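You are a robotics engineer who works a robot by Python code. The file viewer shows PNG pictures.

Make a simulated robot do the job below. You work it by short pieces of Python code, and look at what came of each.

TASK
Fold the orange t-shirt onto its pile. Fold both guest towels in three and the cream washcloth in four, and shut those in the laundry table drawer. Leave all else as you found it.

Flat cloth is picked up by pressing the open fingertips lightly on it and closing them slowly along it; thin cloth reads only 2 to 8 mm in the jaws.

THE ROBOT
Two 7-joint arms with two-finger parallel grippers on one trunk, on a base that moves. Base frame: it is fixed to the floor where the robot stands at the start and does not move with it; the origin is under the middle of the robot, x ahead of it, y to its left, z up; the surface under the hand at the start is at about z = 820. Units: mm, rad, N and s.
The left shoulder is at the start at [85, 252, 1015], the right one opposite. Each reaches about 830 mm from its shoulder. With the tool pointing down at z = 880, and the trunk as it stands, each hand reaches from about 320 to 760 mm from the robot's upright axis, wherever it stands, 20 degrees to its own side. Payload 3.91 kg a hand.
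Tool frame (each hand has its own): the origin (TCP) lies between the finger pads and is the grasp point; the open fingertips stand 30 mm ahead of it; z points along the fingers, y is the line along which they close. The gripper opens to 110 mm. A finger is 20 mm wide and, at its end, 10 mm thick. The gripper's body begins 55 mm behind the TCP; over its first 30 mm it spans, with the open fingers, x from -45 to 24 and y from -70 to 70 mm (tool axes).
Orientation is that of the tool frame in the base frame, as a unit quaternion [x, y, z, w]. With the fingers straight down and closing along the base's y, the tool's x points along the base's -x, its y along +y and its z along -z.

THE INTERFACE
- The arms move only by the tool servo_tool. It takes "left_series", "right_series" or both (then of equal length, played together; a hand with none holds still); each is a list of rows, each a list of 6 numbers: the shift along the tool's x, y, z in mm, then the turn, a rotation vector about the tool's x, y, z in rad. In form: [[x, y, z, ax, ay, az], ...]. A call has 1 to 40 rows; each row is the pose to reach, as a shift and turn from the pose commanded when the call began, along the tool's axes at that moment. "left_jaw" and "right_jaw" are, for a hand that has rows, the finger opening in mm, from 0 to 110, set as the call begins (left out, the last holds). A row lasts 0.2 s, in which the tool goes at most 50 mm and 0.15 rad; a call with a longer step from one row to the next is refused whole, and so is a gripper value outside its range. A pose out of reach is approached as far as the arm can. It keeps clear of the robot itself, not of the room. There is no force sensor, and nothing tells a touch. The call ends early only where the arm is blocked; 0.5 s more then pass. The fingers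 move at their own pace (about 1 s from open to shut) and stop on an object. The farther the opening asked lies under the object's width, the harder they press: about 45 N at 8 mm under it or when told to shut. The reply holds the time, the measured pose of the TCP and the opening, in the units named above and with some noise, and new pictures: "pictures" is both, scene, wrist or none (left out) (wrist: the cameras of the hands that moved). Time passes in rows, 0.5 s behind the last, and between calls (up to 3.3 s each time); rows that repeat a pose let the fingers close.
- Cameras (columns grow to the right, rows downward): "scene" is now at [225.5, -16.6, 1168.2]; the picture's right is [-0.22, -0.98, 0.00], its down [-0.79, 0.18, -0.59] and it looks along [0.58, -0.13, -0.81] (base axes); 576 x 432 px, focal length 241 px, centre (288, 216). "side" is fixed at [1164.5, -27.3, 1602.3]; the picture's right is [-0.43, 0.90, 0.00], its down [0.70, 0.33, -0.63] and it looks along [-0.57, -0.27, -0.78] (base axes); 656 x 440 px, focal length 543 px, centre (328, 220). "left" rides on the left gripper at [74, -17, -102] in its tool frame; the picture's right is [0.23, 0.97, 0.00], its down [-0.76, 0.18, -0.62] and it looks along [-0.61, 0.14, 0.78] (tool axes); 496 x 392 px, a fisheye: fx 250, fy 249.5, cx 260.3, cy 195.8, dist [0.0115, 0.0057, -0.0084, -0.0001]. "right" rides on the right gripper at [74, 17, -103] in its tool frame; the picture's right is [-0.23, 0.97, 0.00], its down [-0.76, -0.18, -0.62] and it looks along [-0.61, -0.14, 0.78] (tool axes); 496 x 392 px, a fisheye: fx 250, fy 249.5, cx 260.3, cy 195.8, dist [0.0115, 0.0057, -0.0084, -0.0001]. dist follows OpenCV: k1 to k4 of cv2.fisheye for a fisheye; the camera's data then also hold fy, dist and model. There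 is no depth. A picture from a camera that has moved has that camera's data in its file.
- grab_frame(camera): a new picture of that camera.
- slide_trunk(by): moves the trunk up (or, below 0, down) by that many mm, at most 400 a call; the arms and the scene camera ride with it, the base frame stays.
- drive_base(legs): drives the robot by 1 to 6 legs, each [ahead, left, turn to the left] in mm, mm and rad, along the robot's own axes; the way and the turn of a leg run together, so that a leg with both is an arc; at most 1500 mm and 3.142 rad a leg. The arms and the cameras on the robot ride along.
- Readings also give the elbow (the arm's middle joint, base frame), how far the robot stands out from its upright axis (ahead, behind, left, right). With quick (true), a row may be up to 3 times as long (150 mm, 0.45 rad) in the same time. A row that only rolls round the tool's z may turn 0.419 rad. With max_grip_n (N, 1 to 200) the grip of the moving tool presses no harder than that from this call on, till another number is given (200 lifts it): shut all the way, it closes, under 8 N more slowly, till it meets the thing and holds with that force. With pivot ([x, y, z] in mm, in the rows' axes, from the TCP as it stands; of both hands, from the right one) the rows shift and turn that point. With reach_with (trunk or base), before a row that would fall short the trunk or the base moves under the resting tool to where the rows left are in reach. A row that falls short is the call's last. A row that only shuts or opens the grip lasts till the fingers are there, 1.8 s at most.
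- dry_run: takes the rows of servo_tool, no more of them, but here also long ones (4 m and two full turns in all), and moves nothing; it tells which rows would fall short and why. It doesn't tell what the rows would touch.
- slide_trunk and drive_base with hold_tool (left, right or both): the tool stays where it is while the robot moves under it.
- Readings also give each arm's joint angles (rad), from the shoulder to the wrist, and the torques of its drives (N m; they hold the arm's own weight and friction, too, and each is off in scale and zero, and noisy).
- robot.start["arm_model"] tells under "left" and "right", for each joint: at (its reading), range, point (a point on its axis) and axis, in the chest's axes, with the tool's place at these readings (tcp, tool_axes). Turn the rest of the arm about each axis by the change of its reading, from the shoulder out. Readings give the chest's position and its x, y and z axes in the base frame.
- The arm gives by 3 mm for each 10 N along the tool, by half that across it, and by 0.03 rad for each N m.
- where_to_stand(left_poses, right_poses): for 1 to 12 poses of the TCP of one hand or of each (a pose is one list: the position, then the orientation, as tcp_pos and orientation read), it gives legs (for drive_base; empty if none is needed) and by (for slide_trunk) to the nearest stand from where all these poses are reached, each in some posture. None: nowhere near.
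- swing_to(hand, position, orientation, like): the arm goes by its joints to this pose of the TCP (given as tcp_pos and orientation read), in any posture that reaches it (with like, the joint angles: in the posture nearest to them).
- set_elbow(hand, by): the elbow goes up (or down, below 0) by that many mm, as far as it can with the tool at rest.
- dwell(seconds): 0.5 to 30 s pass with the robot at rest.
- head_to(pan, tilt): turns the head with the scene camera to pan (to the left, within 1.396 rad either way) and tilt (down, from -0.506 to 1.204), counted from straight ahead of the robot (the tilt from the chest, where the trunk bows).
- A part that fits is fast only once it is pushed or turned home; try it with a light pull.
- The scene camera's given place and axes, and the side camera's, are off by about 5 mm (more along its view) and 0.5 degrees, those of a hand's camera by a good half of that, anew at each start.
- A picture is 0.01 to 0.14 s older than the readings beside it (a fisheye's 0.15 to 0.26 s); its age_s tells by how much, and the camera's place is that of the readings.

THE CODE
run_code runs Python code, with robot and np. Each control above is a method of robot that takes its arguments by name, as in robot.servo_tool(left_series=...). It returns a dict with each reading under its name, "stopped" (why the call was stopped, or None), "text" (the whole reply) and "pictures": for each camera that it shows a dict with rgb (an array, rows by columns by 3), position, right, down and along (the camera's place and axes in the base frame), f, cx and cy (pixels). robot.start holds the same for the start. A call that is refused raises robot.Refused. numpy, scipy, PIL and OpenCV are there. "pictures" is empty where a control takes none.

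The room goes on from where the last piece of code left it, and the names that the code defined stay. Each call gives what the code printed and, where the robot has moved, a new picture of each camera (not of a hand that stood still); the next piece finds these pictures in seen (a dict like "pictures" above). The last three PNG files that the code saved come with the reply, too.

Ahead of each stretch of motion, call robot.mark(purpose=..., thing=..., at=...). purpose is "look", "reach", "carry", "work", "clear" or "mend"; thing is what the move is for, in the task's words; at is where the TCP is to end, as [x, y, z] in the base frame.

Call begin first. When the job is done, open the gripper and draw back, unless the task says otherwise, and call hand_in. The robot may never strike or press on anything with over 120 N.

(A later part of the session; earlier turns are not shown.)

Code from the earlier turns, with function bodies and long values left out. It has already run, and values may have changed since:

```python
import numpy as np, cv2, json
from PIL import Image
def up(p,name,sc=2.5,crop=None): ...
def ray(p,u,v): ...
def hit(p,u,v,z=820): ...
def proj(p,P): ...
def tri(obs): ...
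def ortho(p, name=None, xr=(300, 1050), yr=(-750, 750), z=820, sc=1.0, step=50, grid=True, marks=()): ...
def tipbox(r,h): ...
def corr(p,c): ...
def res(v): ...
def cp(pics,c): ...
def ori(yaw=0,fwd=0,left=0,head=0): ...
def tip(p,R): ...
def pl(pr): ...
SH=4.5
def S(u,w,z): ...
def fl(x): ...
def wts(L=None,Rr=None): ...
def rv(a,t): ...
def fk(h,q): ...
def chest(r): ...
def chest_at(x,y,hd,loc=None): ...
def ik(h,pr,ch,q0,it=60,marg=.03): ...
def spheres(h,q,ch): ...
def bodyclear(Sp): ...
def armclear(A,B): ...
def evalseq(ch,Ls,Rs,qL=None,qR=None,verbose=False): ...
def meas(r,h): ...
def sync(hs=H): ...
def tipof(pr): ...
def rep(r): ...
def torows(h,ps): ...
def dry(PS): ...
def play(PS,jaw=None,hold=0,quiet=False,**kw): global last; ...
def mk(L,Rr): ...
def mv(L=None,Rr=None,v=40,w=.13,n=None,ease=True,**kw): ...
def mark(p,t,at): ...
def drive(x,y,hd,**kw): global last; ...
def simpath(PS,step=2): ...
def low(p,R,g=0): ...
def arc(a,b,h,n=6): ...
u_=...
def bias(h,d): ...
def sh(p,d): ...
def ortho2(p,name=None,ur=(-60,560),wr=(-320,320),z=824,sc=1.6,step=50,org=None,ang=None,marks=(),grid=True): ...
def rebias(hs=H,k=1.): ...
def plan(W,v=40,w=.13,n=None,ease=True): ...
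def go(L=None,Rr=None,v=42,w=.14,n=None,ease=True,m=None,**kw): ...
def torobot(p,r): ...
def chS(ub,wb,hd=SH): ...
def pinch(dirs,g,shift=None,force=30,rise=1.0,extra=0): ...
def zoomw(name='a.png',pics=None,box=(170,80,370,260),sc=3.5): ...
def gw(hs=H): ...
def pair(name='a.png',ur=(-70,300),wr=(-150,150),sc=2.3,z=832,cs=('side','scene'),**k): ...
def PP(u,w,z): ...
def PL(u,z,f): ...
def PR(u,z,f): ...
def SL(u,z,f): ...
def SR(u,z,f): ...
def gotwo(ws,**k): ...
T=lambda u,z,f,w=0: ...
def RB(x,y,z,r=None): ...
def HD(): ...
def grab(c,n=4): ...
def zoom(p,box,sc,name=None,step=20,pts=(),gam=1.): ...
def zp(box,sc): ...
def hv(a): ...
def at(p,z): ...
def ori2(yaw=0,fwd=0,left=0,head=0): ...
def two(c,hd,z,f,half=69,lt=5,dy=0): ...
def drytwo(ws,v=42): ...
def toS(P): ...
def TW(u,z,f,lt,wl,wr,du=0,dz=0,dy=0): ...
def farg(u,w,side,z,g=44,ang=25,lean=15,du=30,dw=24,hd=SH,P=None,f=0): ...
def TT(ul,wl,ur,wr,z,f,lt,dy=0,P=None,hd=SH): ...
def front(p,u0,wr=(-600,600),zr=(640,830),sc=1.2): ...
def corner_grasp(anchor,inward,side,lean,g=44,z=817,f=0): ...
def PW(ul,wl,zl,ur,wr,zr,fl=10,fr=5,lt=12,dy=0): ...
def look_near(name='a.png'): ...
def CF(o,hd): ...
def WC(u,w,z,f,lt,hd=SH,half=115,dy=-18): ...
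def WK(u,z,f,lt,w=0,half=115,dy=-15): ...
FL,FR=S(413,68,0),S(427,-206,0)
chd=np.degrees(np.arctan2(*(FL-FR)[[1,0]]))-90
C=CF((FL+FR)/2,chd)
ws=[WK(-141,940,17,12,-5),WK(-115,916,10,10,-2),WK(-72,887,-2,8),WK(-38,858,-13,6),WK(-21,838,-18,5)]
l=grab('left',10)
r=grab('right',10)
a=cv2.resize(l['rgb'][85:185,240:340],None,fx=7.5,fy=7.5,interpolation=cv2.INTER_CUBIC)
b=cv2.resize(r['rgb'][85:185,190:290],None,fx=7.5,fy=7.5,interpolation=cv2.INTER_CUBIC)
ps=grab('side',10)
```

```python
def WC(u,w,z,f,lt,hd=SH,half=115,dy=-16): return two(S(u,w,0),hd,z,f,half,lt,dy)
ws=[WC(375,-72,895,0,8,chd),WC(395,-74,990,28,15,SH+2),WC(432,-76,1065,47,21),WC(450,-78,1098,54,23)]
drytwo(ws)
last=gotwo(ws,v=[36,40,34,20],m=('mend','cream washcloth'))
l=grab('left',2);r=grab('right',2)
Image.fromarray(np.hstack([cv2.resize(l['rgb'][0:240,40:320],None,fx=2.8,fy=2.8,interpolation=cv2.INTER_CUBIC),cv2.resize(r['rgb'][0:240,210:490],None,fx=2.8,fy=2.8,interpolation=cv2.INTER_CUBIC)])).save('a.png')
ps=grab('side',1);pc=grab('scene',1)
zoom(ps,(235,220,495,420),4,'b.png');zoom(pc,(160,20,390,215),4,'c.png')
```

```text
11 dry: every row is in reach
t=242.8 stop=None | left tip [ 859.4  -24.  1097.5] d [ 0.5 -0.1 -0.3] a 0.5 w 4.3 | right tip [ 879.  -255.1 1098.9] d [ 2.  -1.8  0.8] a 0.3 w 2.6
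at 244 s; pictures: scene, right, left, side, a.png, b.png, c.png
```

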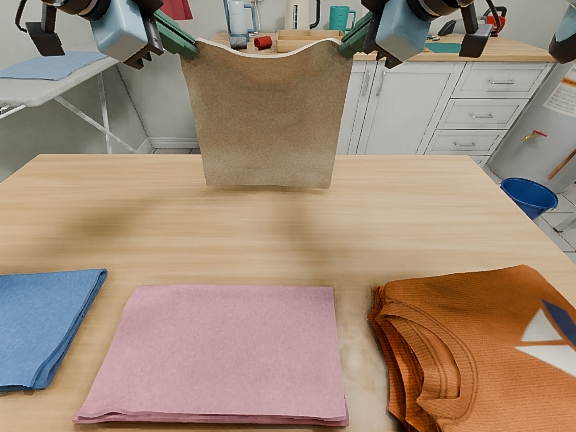

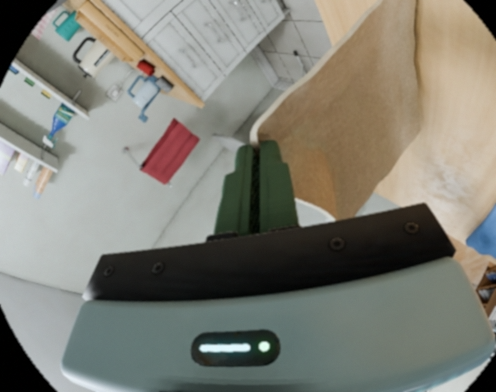

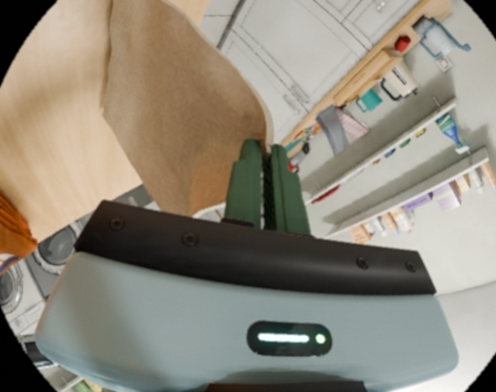

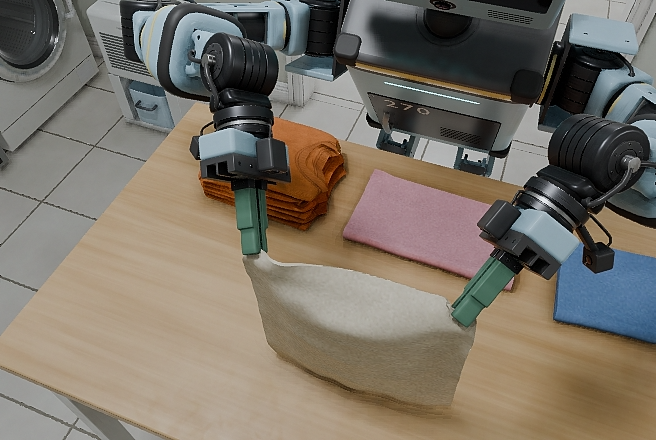

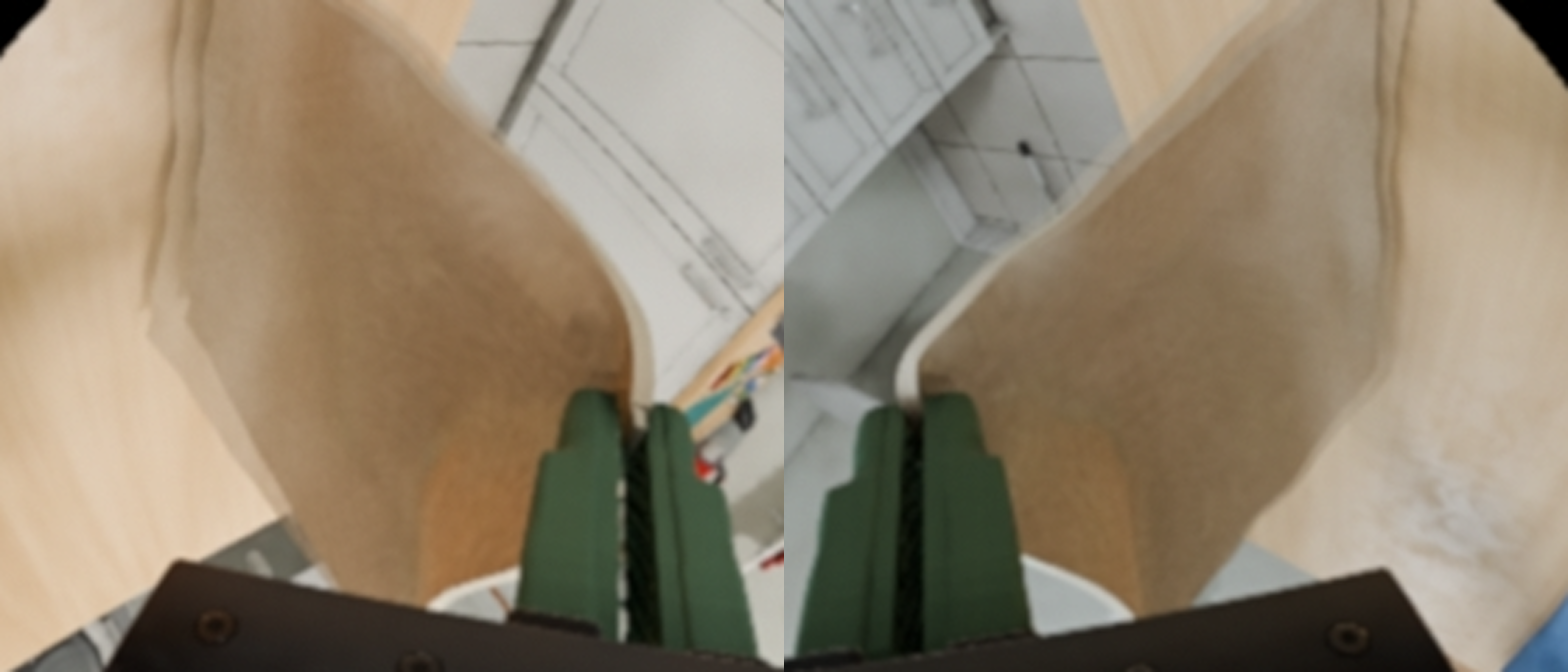

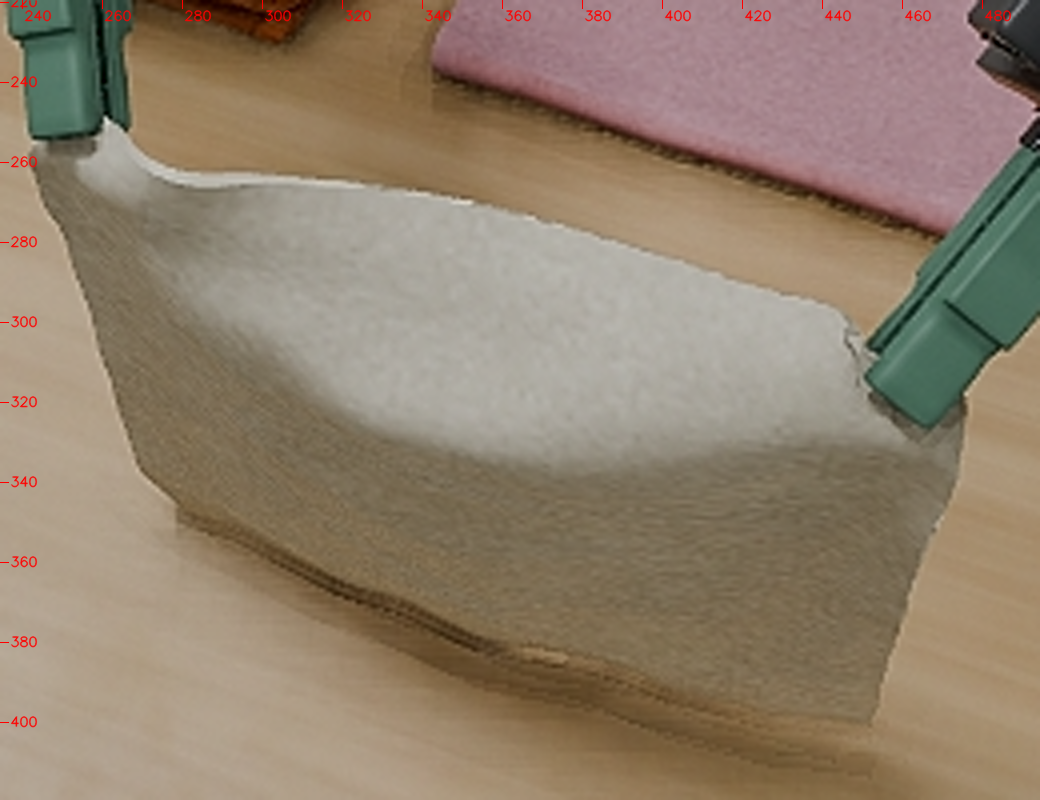

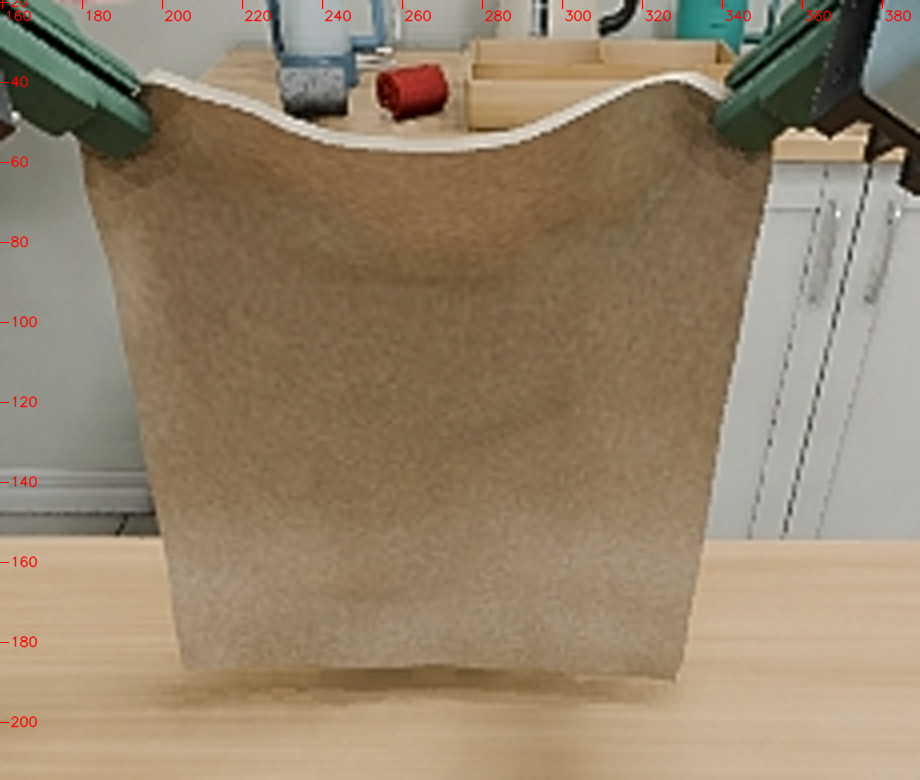

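```python
ps=grab('side',1);pc=grab('scene',1);l=grab('left',1);r=grab('right',1)
zoom(ps,(250,310,470,420),6,'b.png',gam=.8);zoom(pc,(190,140,345,205),8,'c.png')
Image.fromarray(np.hstack([cv2.resize(l['rgb'][0:200,60:260],None,fx=3.8,fy=3.8,interpolation=cv2.INTER_CUBIC),cv2.resize(r['rgb'][0:200,260:460],None,fx=3.8,fy=3.8,interpolation=cv2.INTER_CUBIC)])).save('a.png')
```

```text
at 246 s; pictures: b.png, c.png, a.png
```

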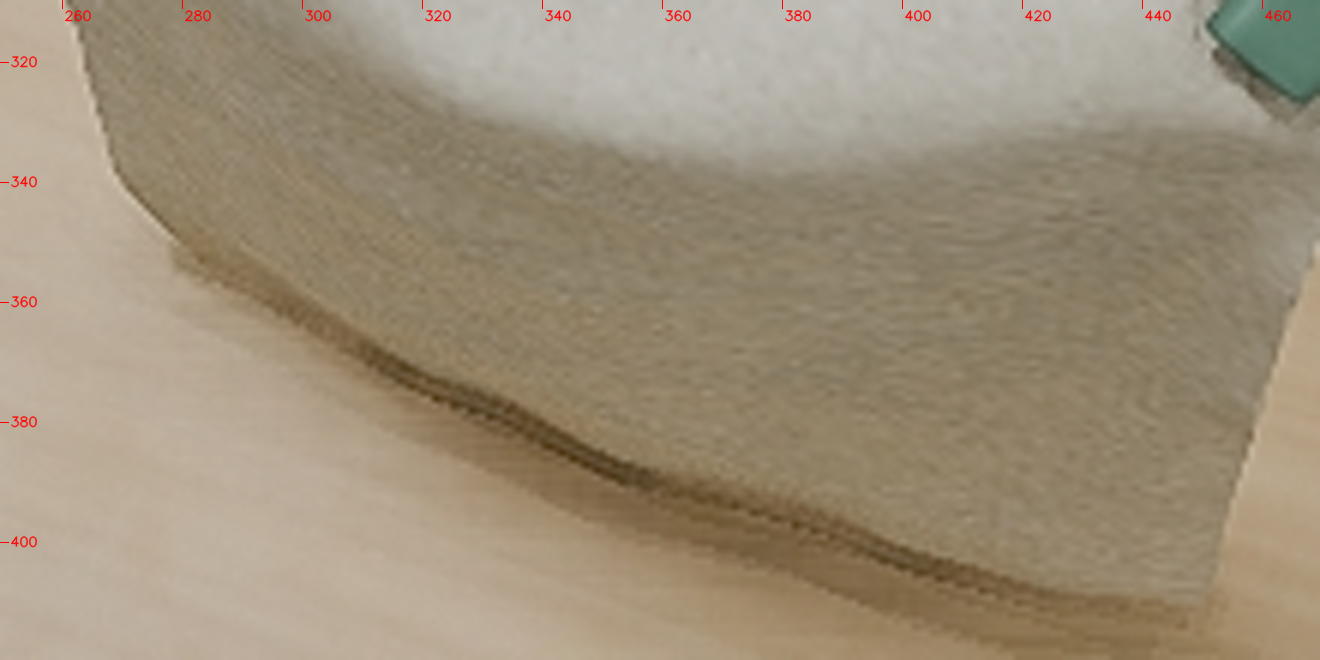

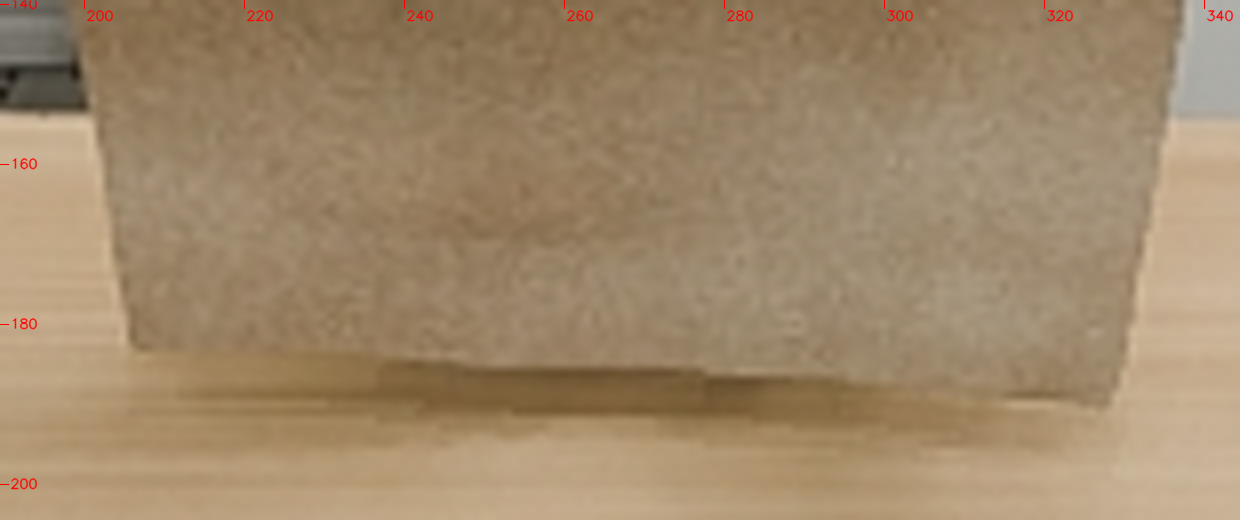

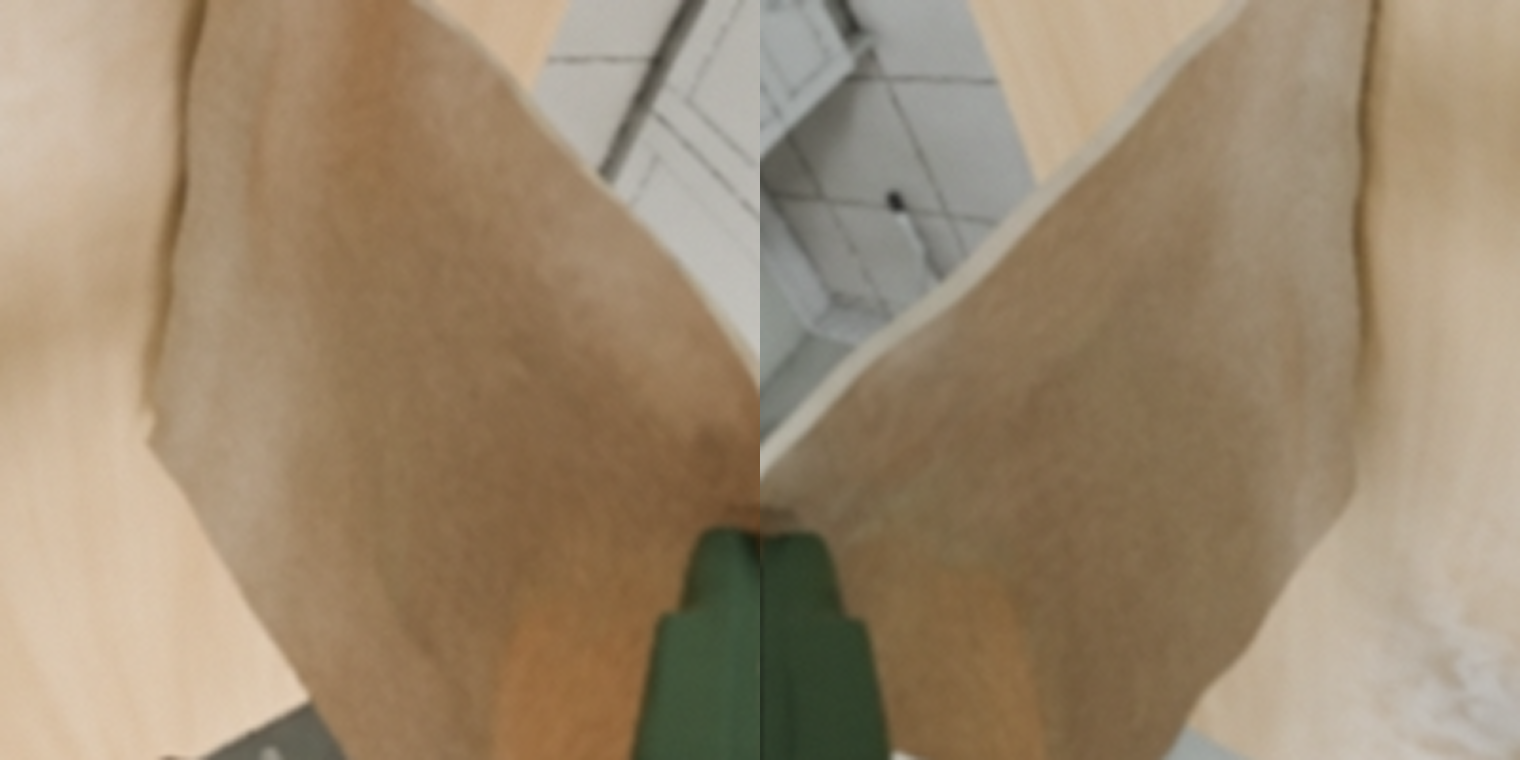

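```python
for nm,obs in [('left corner',[(pc,206,183),(ps,451,410),(r,260+594/3.8,488/3.8)]),('right corner',[(pc,328.5,190.3),(ps,279,349),(l,60+148/3.8,440/3.8)]),('right kink',[(pc,332,172),(ps,269,338)])]:
    t=tri(obs);print(nm,toS(t[0]).round(),t[1])
# side edge profile (right edge) assuming w = const plane
def hitw(cam,u,v,w):
    a=hit(cam,u,v,900);b=hit(cam,u,v,800);A,B=toS(a),toS(b);k=(w-A[1])/(B[1]-A[1]);return (A+k*(B-A)).round()
print([hitw(ps,*p,-210) for p in [(250,278),(258,300),(264,322),(269,338),(279,349)]])
```

```text
left corner [443.  71. 848.] [0.5, 0.3, 0.5]
right corner [ 436. -199.  833.] [3.6, 5.6, 2.8]
right kink [ 444. -204.  876.] [1.4, 1.4]
[array([ 449., -210., 1039.]), array([ 442., -210.,  975.]), array([ 438., -210.,  908.]), array([ 434., -210.,  850.]), array([ 412., -210.,  769.])]
at 246 s; pictures: none, as the robot has not moved
```

```python
def WD(u,w,z,f,lt,dzl=0,hd=SH):
    a,b=WC(u,w,z,f,lt,hd);return u_(a,dzl),b
ws=[WD(414,-78,1091,53,23,-6),WD(372,-78,1078,50,23,-8),WD(338,-78,1054,45,21,-8),WD(316,-78,1024,38,18,-6),WD(308,-78,1008,34,17,-5)]
PS={'left':[a[0] for a in ws],'right':[a[1] for a in ws]}
print(dry(PS)['text'],simpath(PS,1))
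assert 'every row' in dry(PS)['text']
mark('work','cream washcloth',ws[-1][0][0])
last=play(PS)
l=grab('left',3);r=grab('right',3)
Image.fromarray(np.hstack([cv2.resize(l['rgb'][0:200,160:360],None,fx=3.8,fy=3.8,interpolation=cv2.INTER_CUBIC),cv2.resize(r['rgb'][0:200,160:360],None,fx=3.8,fy=3.8,interpolation=cv2.INTER_CUBIC)])).save('a.png')
pair('b.png',ur=(170,500),wr=(-280,110),sc=2,z=823)
```

```text
dry: every row is in reach
every row is in reach (0, 155, 144)
dry: every row is in reach
t=247.8 stop=None | left tip [ 716.1  -34.4 1002. ] d [-1.4  0.7 -1.1] a 0.4 w 4.3 | right tip [ 736.4 -265.7 1006.7] d [ 0.8 -1.3 -1.4] a 0.4 w 2.6
at 248 s; pictures: scene, right, left, side, a.png, b.png
```

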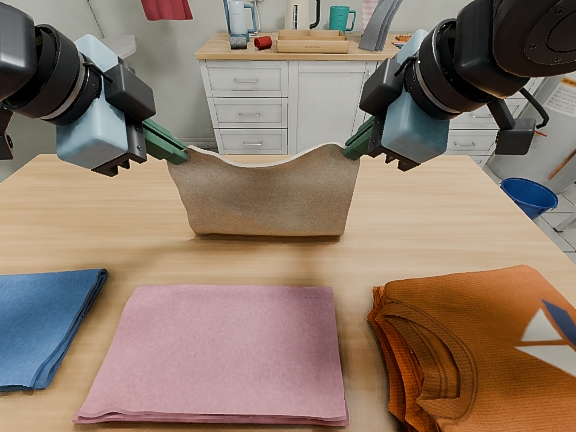

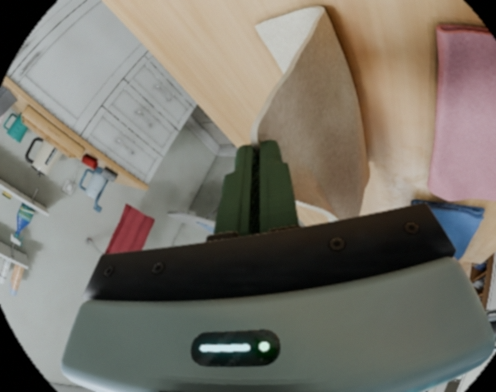

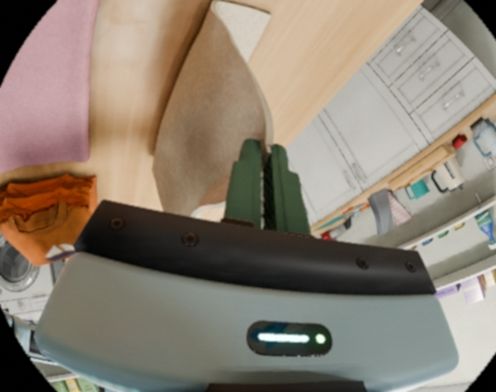

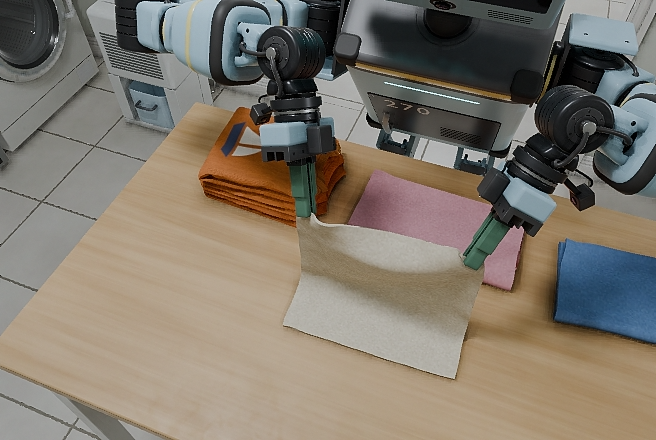

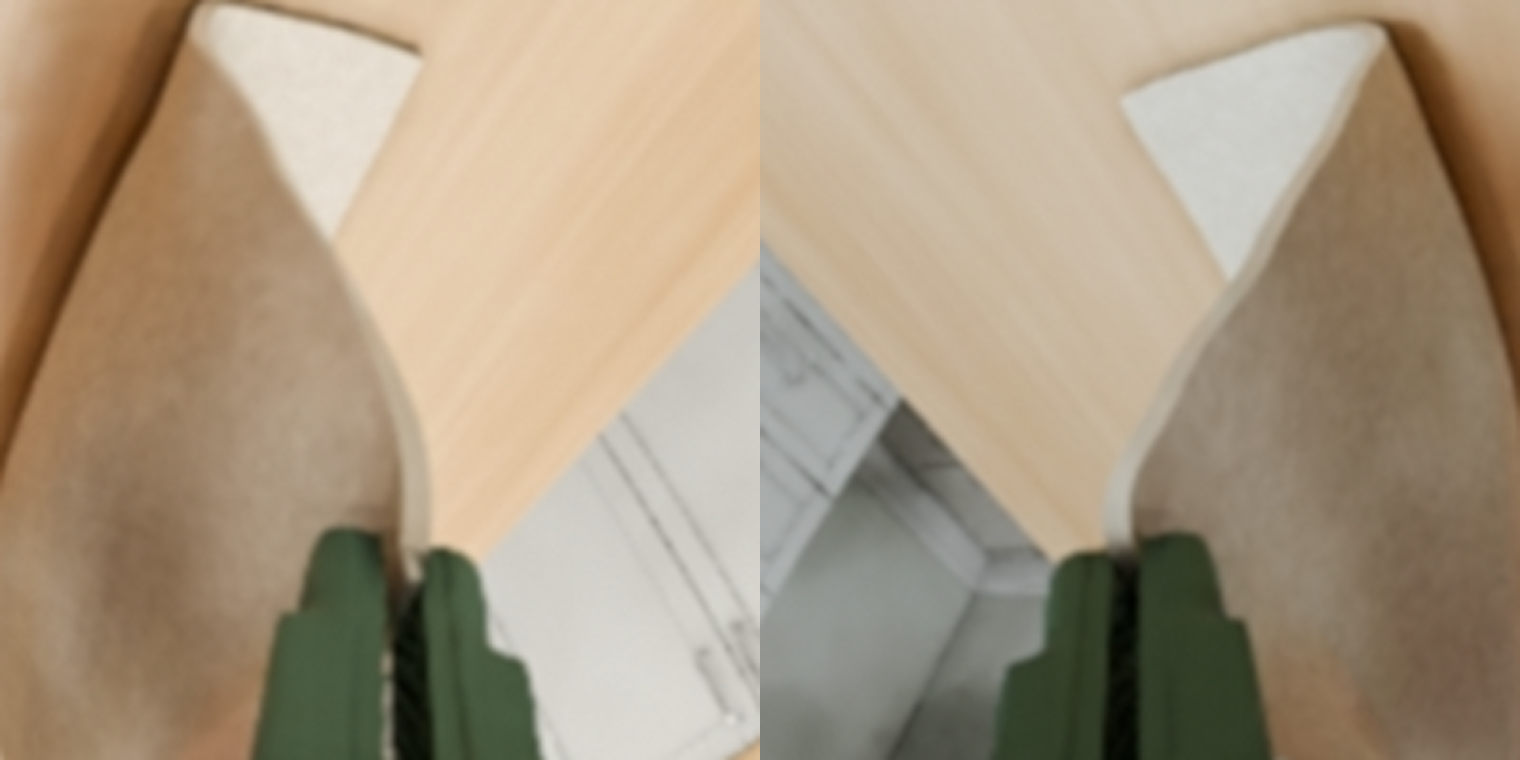

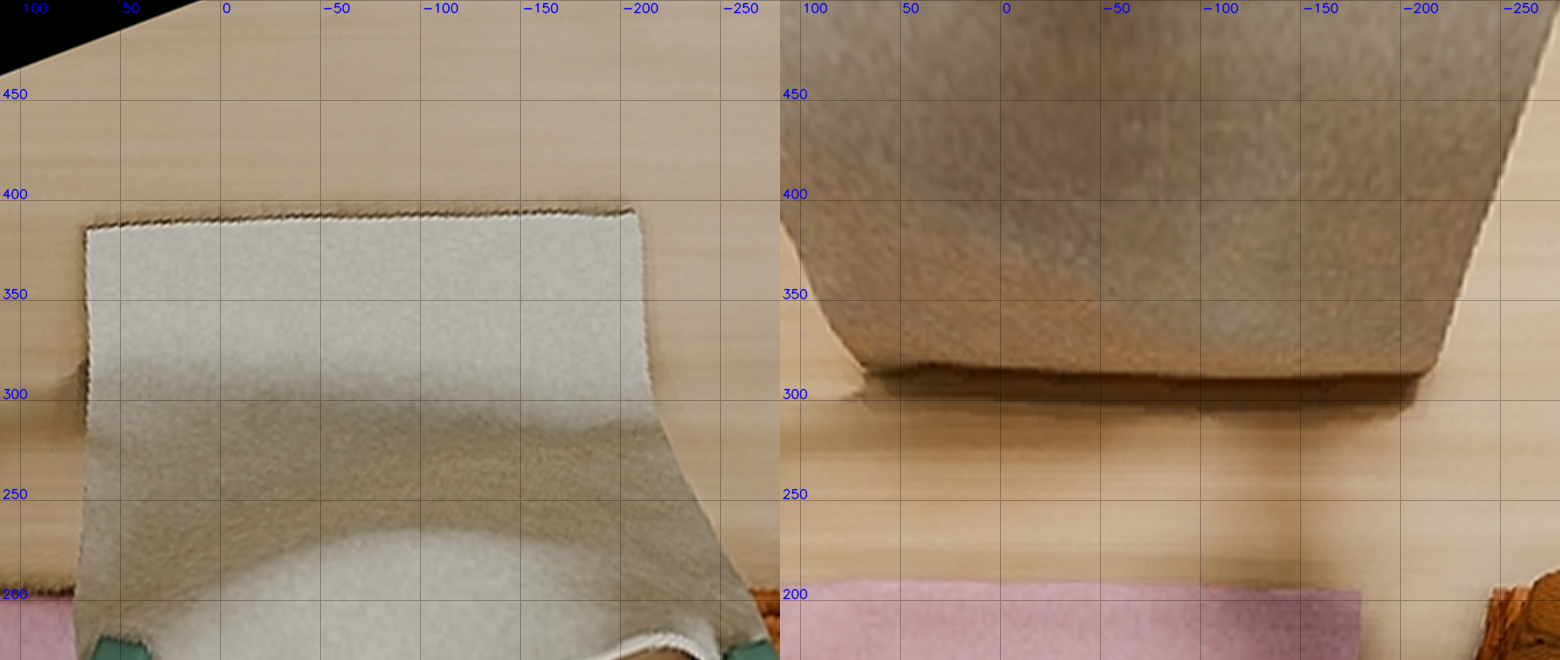

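```python
FL,FR=S(388,67,0),S(395,-207,0)
chd=np.degrees(np.arctan2(*(FL-FR)[[1,0]]))-90;C=CF((FL+FR)/2,chd);print(chd)
ws=[WK(-115,975,25,15,-5,117),WK(-136,945,15,12,-3,117),WK(-116,920,7,10,-1,117),WK(-72,889,-4,8,0,117),WK(-37,858,-14,6,0,116.5),WK(-19,837,-18,5,0,116)]
last=gotwo(ws,v=[30,26,24,24,22,14],m=('work','cream washcloth'))
pair('b.png',ur=(200,480),wr=(-280,110),sc=2,z=825)
zoomw('a.png',gw(),box=(110,30,430,270),sc=2.4)
```

```text
5.963442463254609
t=251.6 stop=None | left tip [776.5 -21.3 834.7] d [-1.6  0.5 -2.3] a 0.2 w 4.3 | right tip [ 802.6 -254.7  837.1] d [ 0.4 -2.2  0.1] a 0.3 w 2.6
at 252 s; pictures: scene, right, left, side, b.png, a.png
```

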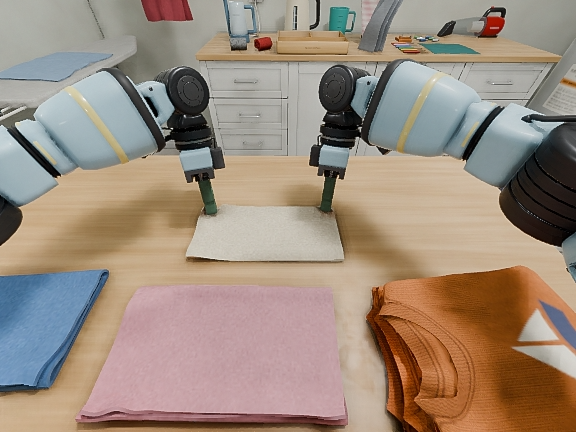

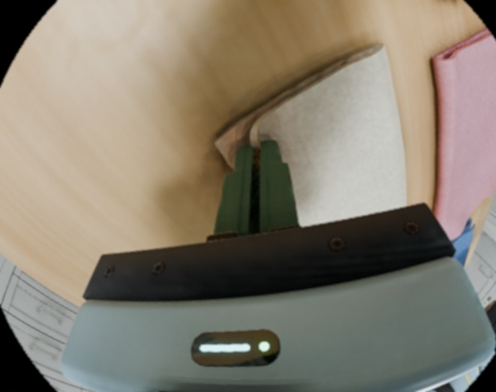

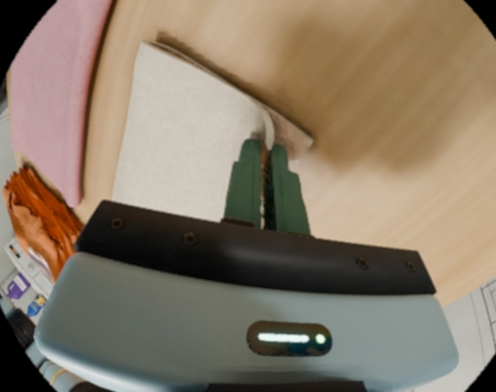

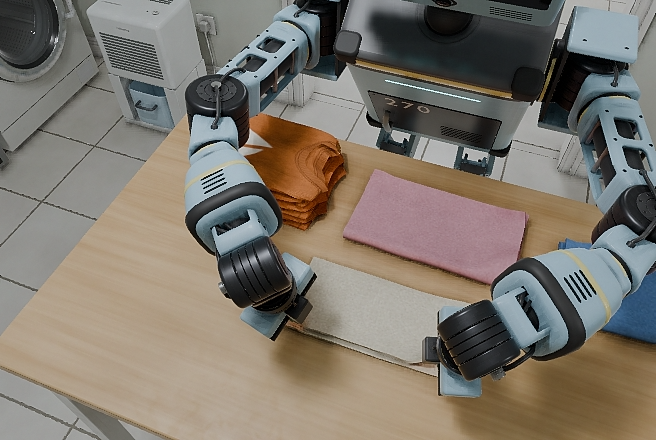

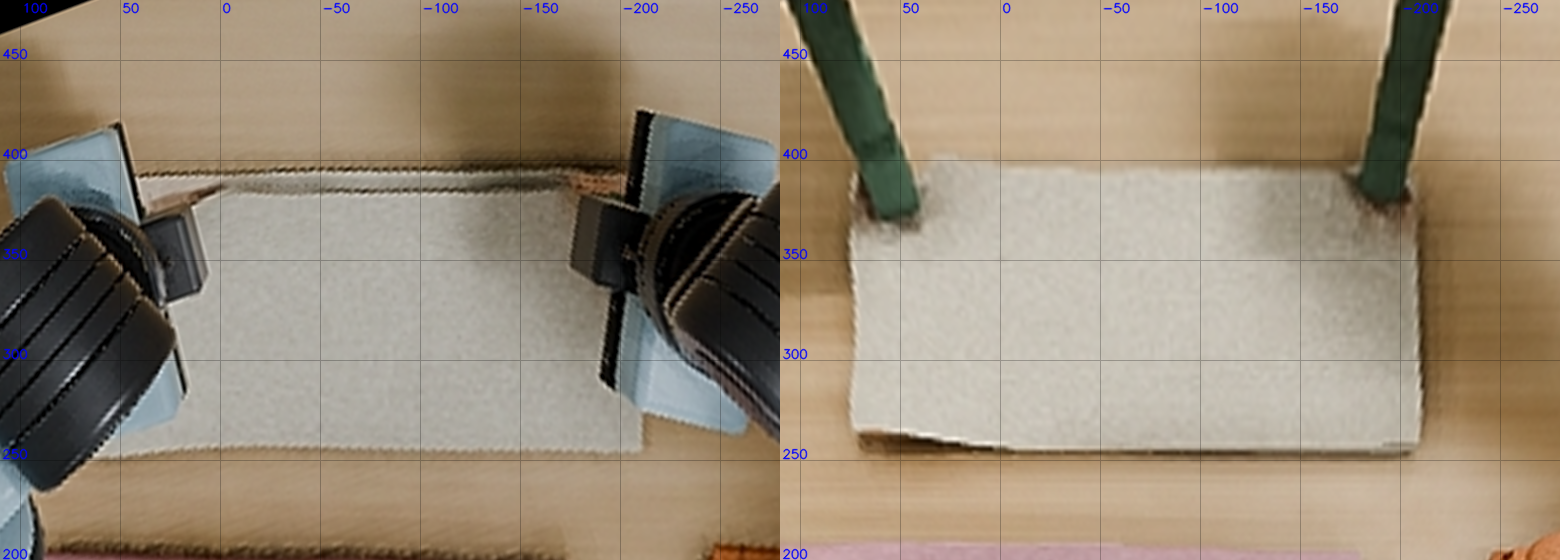

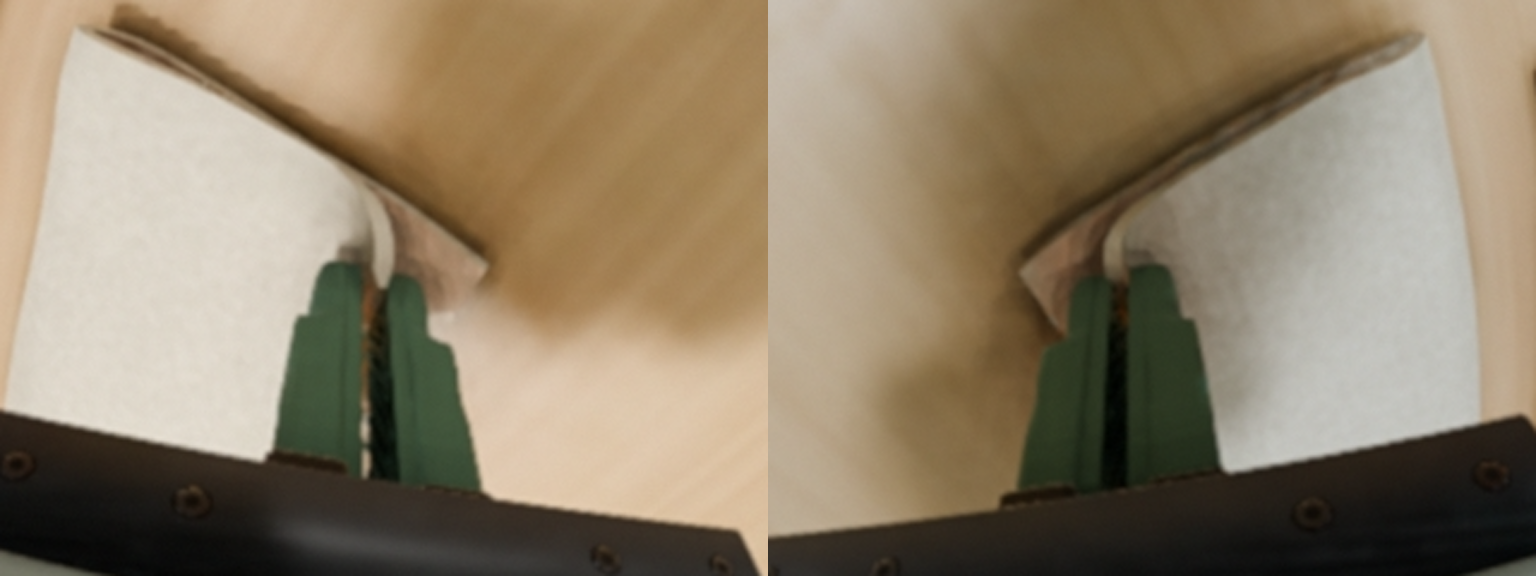

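```python
last=gotwo([WK(-13,836,-18,5,0,116)],n=1,m=('work','cream washcloth'))
mark('clear','cream washcloth',WK(14,850,-12,5)[0][0])
PS=plan(mk(*zip(*[WK(-9,840,-18,5,0,116),WK(4,844,-16,5,0,117),WK(16,856,-12,5,0,119)])),n=4,ease=False);play(PS,jaw=46)
def side_grip(u,w,z,f=0,lt=0,g=46): return low(S(u,w,z),ori2(0,f,lt,chd),g)
hl=side_grip(326,60,872)
L=[tip(S(385,58,885),ori2(-60,-6,-3,chd)),hl]
Rr=[tip(S(395,-225,895),ori2(80,-4,6,chd)),tip(S(300,-375,975),ori2(90,15,10,SH))]
last=go(L,Rr,m=('reach','cream washcloth'))
pair('b.png',ur=(200,480),wr=(-280,130),sc=1.9,z=826)
zoomw('a.png',gw(['left']),box=(60,0,460,270),sc=3)
```

```text
t=252.1 stop=None | left tip [783.8 -22.1 833.5] d [-0.2 -0.9 -2.5] a 0.2 w 4.3 | right tip [ 807.9 -253.8  836.2] d [-0.3 -1.9  0.2] a 0.2 w 2.6 
t=253.4 stop=None | left tip [812.5 -15.2 853.5] d [-0.1  0.  -2.5] a 0.3 w 46.3 | right tip [ 838.1 -253.3  857. ] d [ 0.7 -1.5  1.1] a 0.4 w 45.6 
t=256.1 stop=None | left tip [732.8 -11.3 870.6] d [-0.6 -0.6 -1.4] a 0.3 w 46.3 | right tip [ 743.2 -449.1  974.3] d [ 1.3 -2.7 -0.7] a 0.4 w 45.6
at 256 s; pictures: scene, right, left, side, b.png, a.png
```

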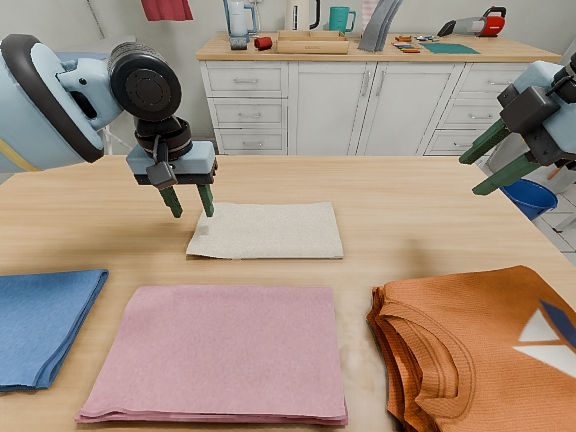

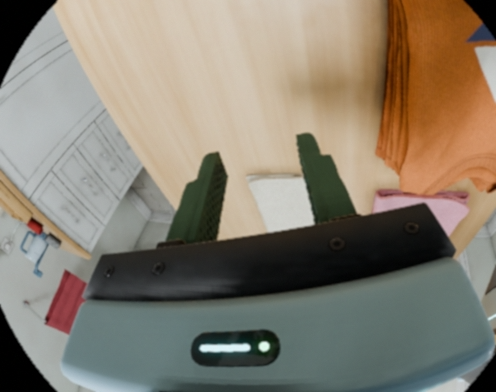

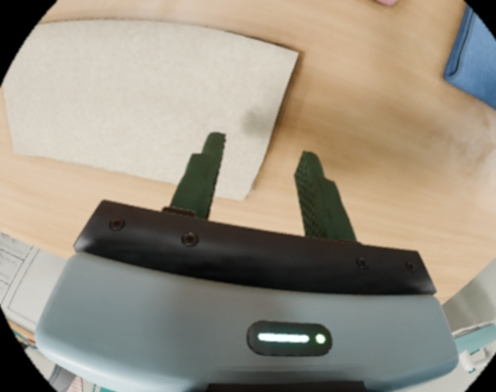

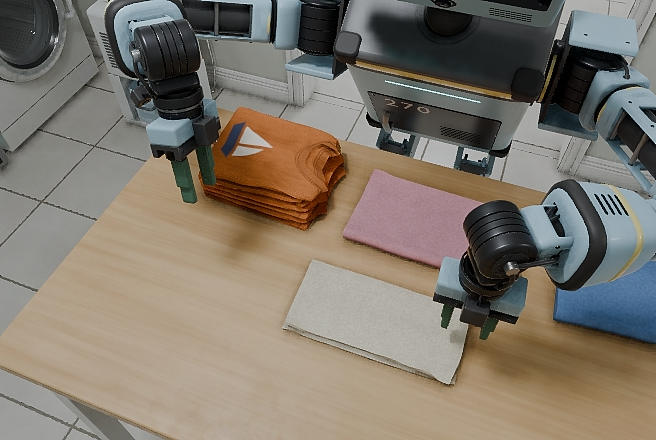

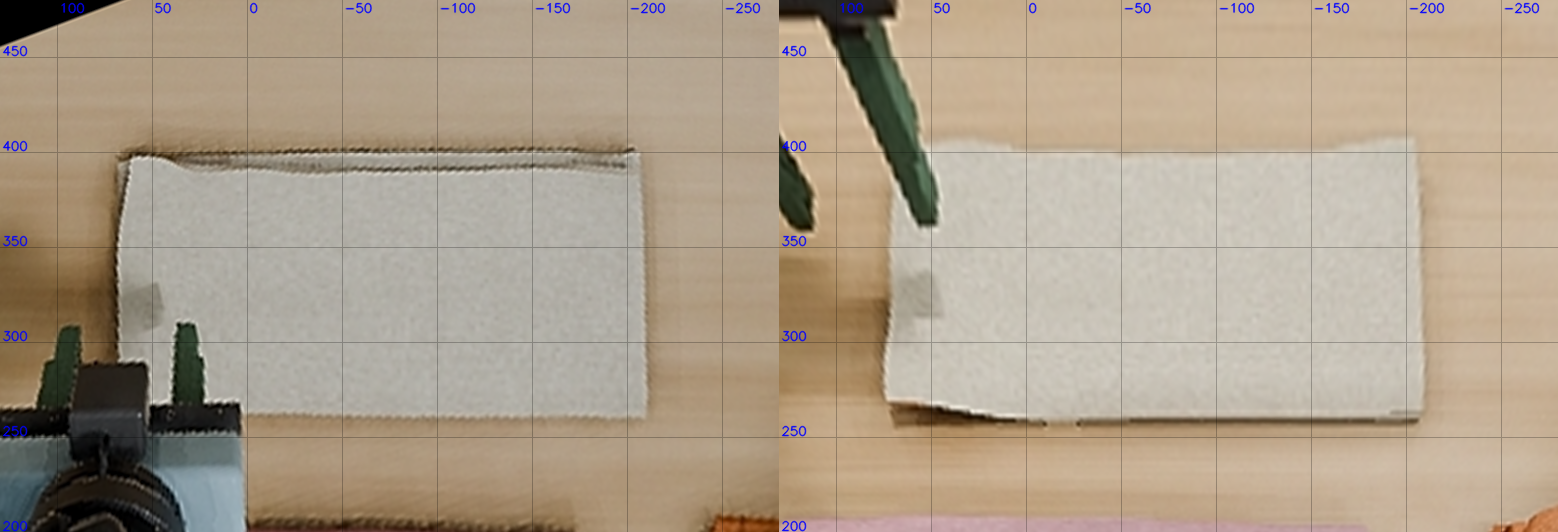

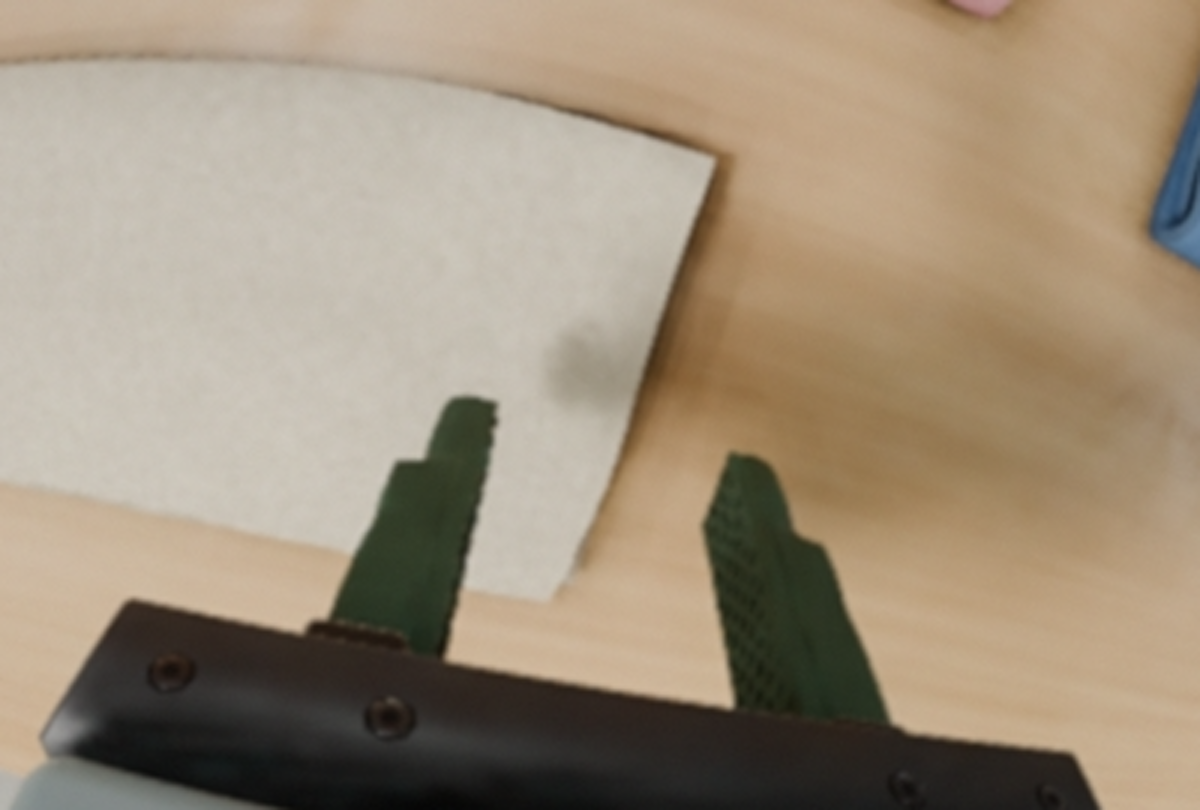

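```python
rebias(['left'],k=.8)
chd=SH+1
g0=side_grip(331,59,817,f=0,lt=-5)
def SP(w,z,lt,u=331,f=0): return tip(S(u,w,z),ori2(0,f,lt,chd))
for le in(18,10):
    PS=plan(mk([g0,SP(25,872,-3,f=3),SP(-25,914,0,332,6),SP(-72,926,4,333,6),SP(-125,910,le*.6,334,5),SP(-168,874,le*.9,334,3),SP(-189,843,le,335)],None),30,.14);print(le,dry(PS)['text'],simpath(PS))
last=go([u_(g0,14),g0],None,v=[25,8],m=('reach','cream washcloth'))
w0=gw(['left'])
pinch({'left':-hv(chd+90)},46,shift=15,force=35)
w1=gw(['left'])
Image.fromarray(np.hstack([cv2.resize(w['left']['rgb'][40:260,160:380],None,fx=3.4,fy=3.4,interpolation=cv2.INTER_CUBIC) for w in(w0,w1)])).save('a.png')
zoom(grab('side',4),(380,300,520,410),7,'b.png')
```

```text
dry: left hand would fall short: row 13, 14, 15 (row 13: the arm would meet the robot's body; short by 25.0 mm and 0.035 rad; no clear posture reaches the last pose from here; it does with the base 0.0 mm ahead and -100.0 to the left; it does with the tool turned by [-0.262, -0.017, 0.0] rad about the base axes; with reach_with the robot looks for a place from which the rows are in reach)
18 left hand would fall short: row 13, 14, 15 (row 13: the arm would meet the robot's body; short by 25.0 mm and 0.035 rad; no clear posture reaches the last pose from here; it does with the base 0.0 mm ahead and -100.0 to the left; it does with the tool turned by [-0.262, -0.017, 0.0] rad about the base axes; with reach_with the robot looks for a place from which the rows are in reach) (8, 131, 41)
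dry: left hand would fall short: row 13, 14 (row 13: the arm would meet the robot's body; short by 14.0 mm and 0.017 rad; no clear posture reaches the last pose from here; it does with the base 100.0 mm ahead and 0.0 to the left; it does with the tool turned by [-0.262, -0.017, 0.0] rad about the base axes; with reach_with the robot looks for a place from which the rows are in reach)
10 left hand would fall short: row 13, 14 (row 13: the arm would meet the robot's body; short by 14.0 mm and 0.017 rad; no clear posture reaches the last pose from here; it does with the base 100.0 mm ahead and 0.0 to the left; it does with the tool turned by [-0.262, -0.017, 0.0] rad about the base axes; with reach_with the robot looks for a place from which the rows are in reach) (0, 142, 60)
t=257.2 stop=None | left tip [739.6 -10.2 823.9] d [0.9 1.1 4.2] a 0.4 w 46.3 | right tip [ 743.1 -449.   974.2] d [ 1.2 -2.5 -0.8] a 0.4 w 45.6 
t=260.6 stop=None | left tip [740.7 -27.8 824.7] d [ 0.5 -1.4  5. ] a 0.6 w 8.5 | right tip [ 742.8 -449.3  974.2] d [ 0.9 -2.8 -0.8] a 0.4 w 45.6 
t=261.2 stop=None | left tip [741.  -28.4 825.2] d [ 0.6 -0.9  4.5] a 0.7 w 5.0 | right tip [ 742.8 -449.2  974.2] d [ 0.9 -2.7 -0.8] a 0.4 w 45.6
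at 262 s; pictures: scene, left, side, a.png, b.png
```

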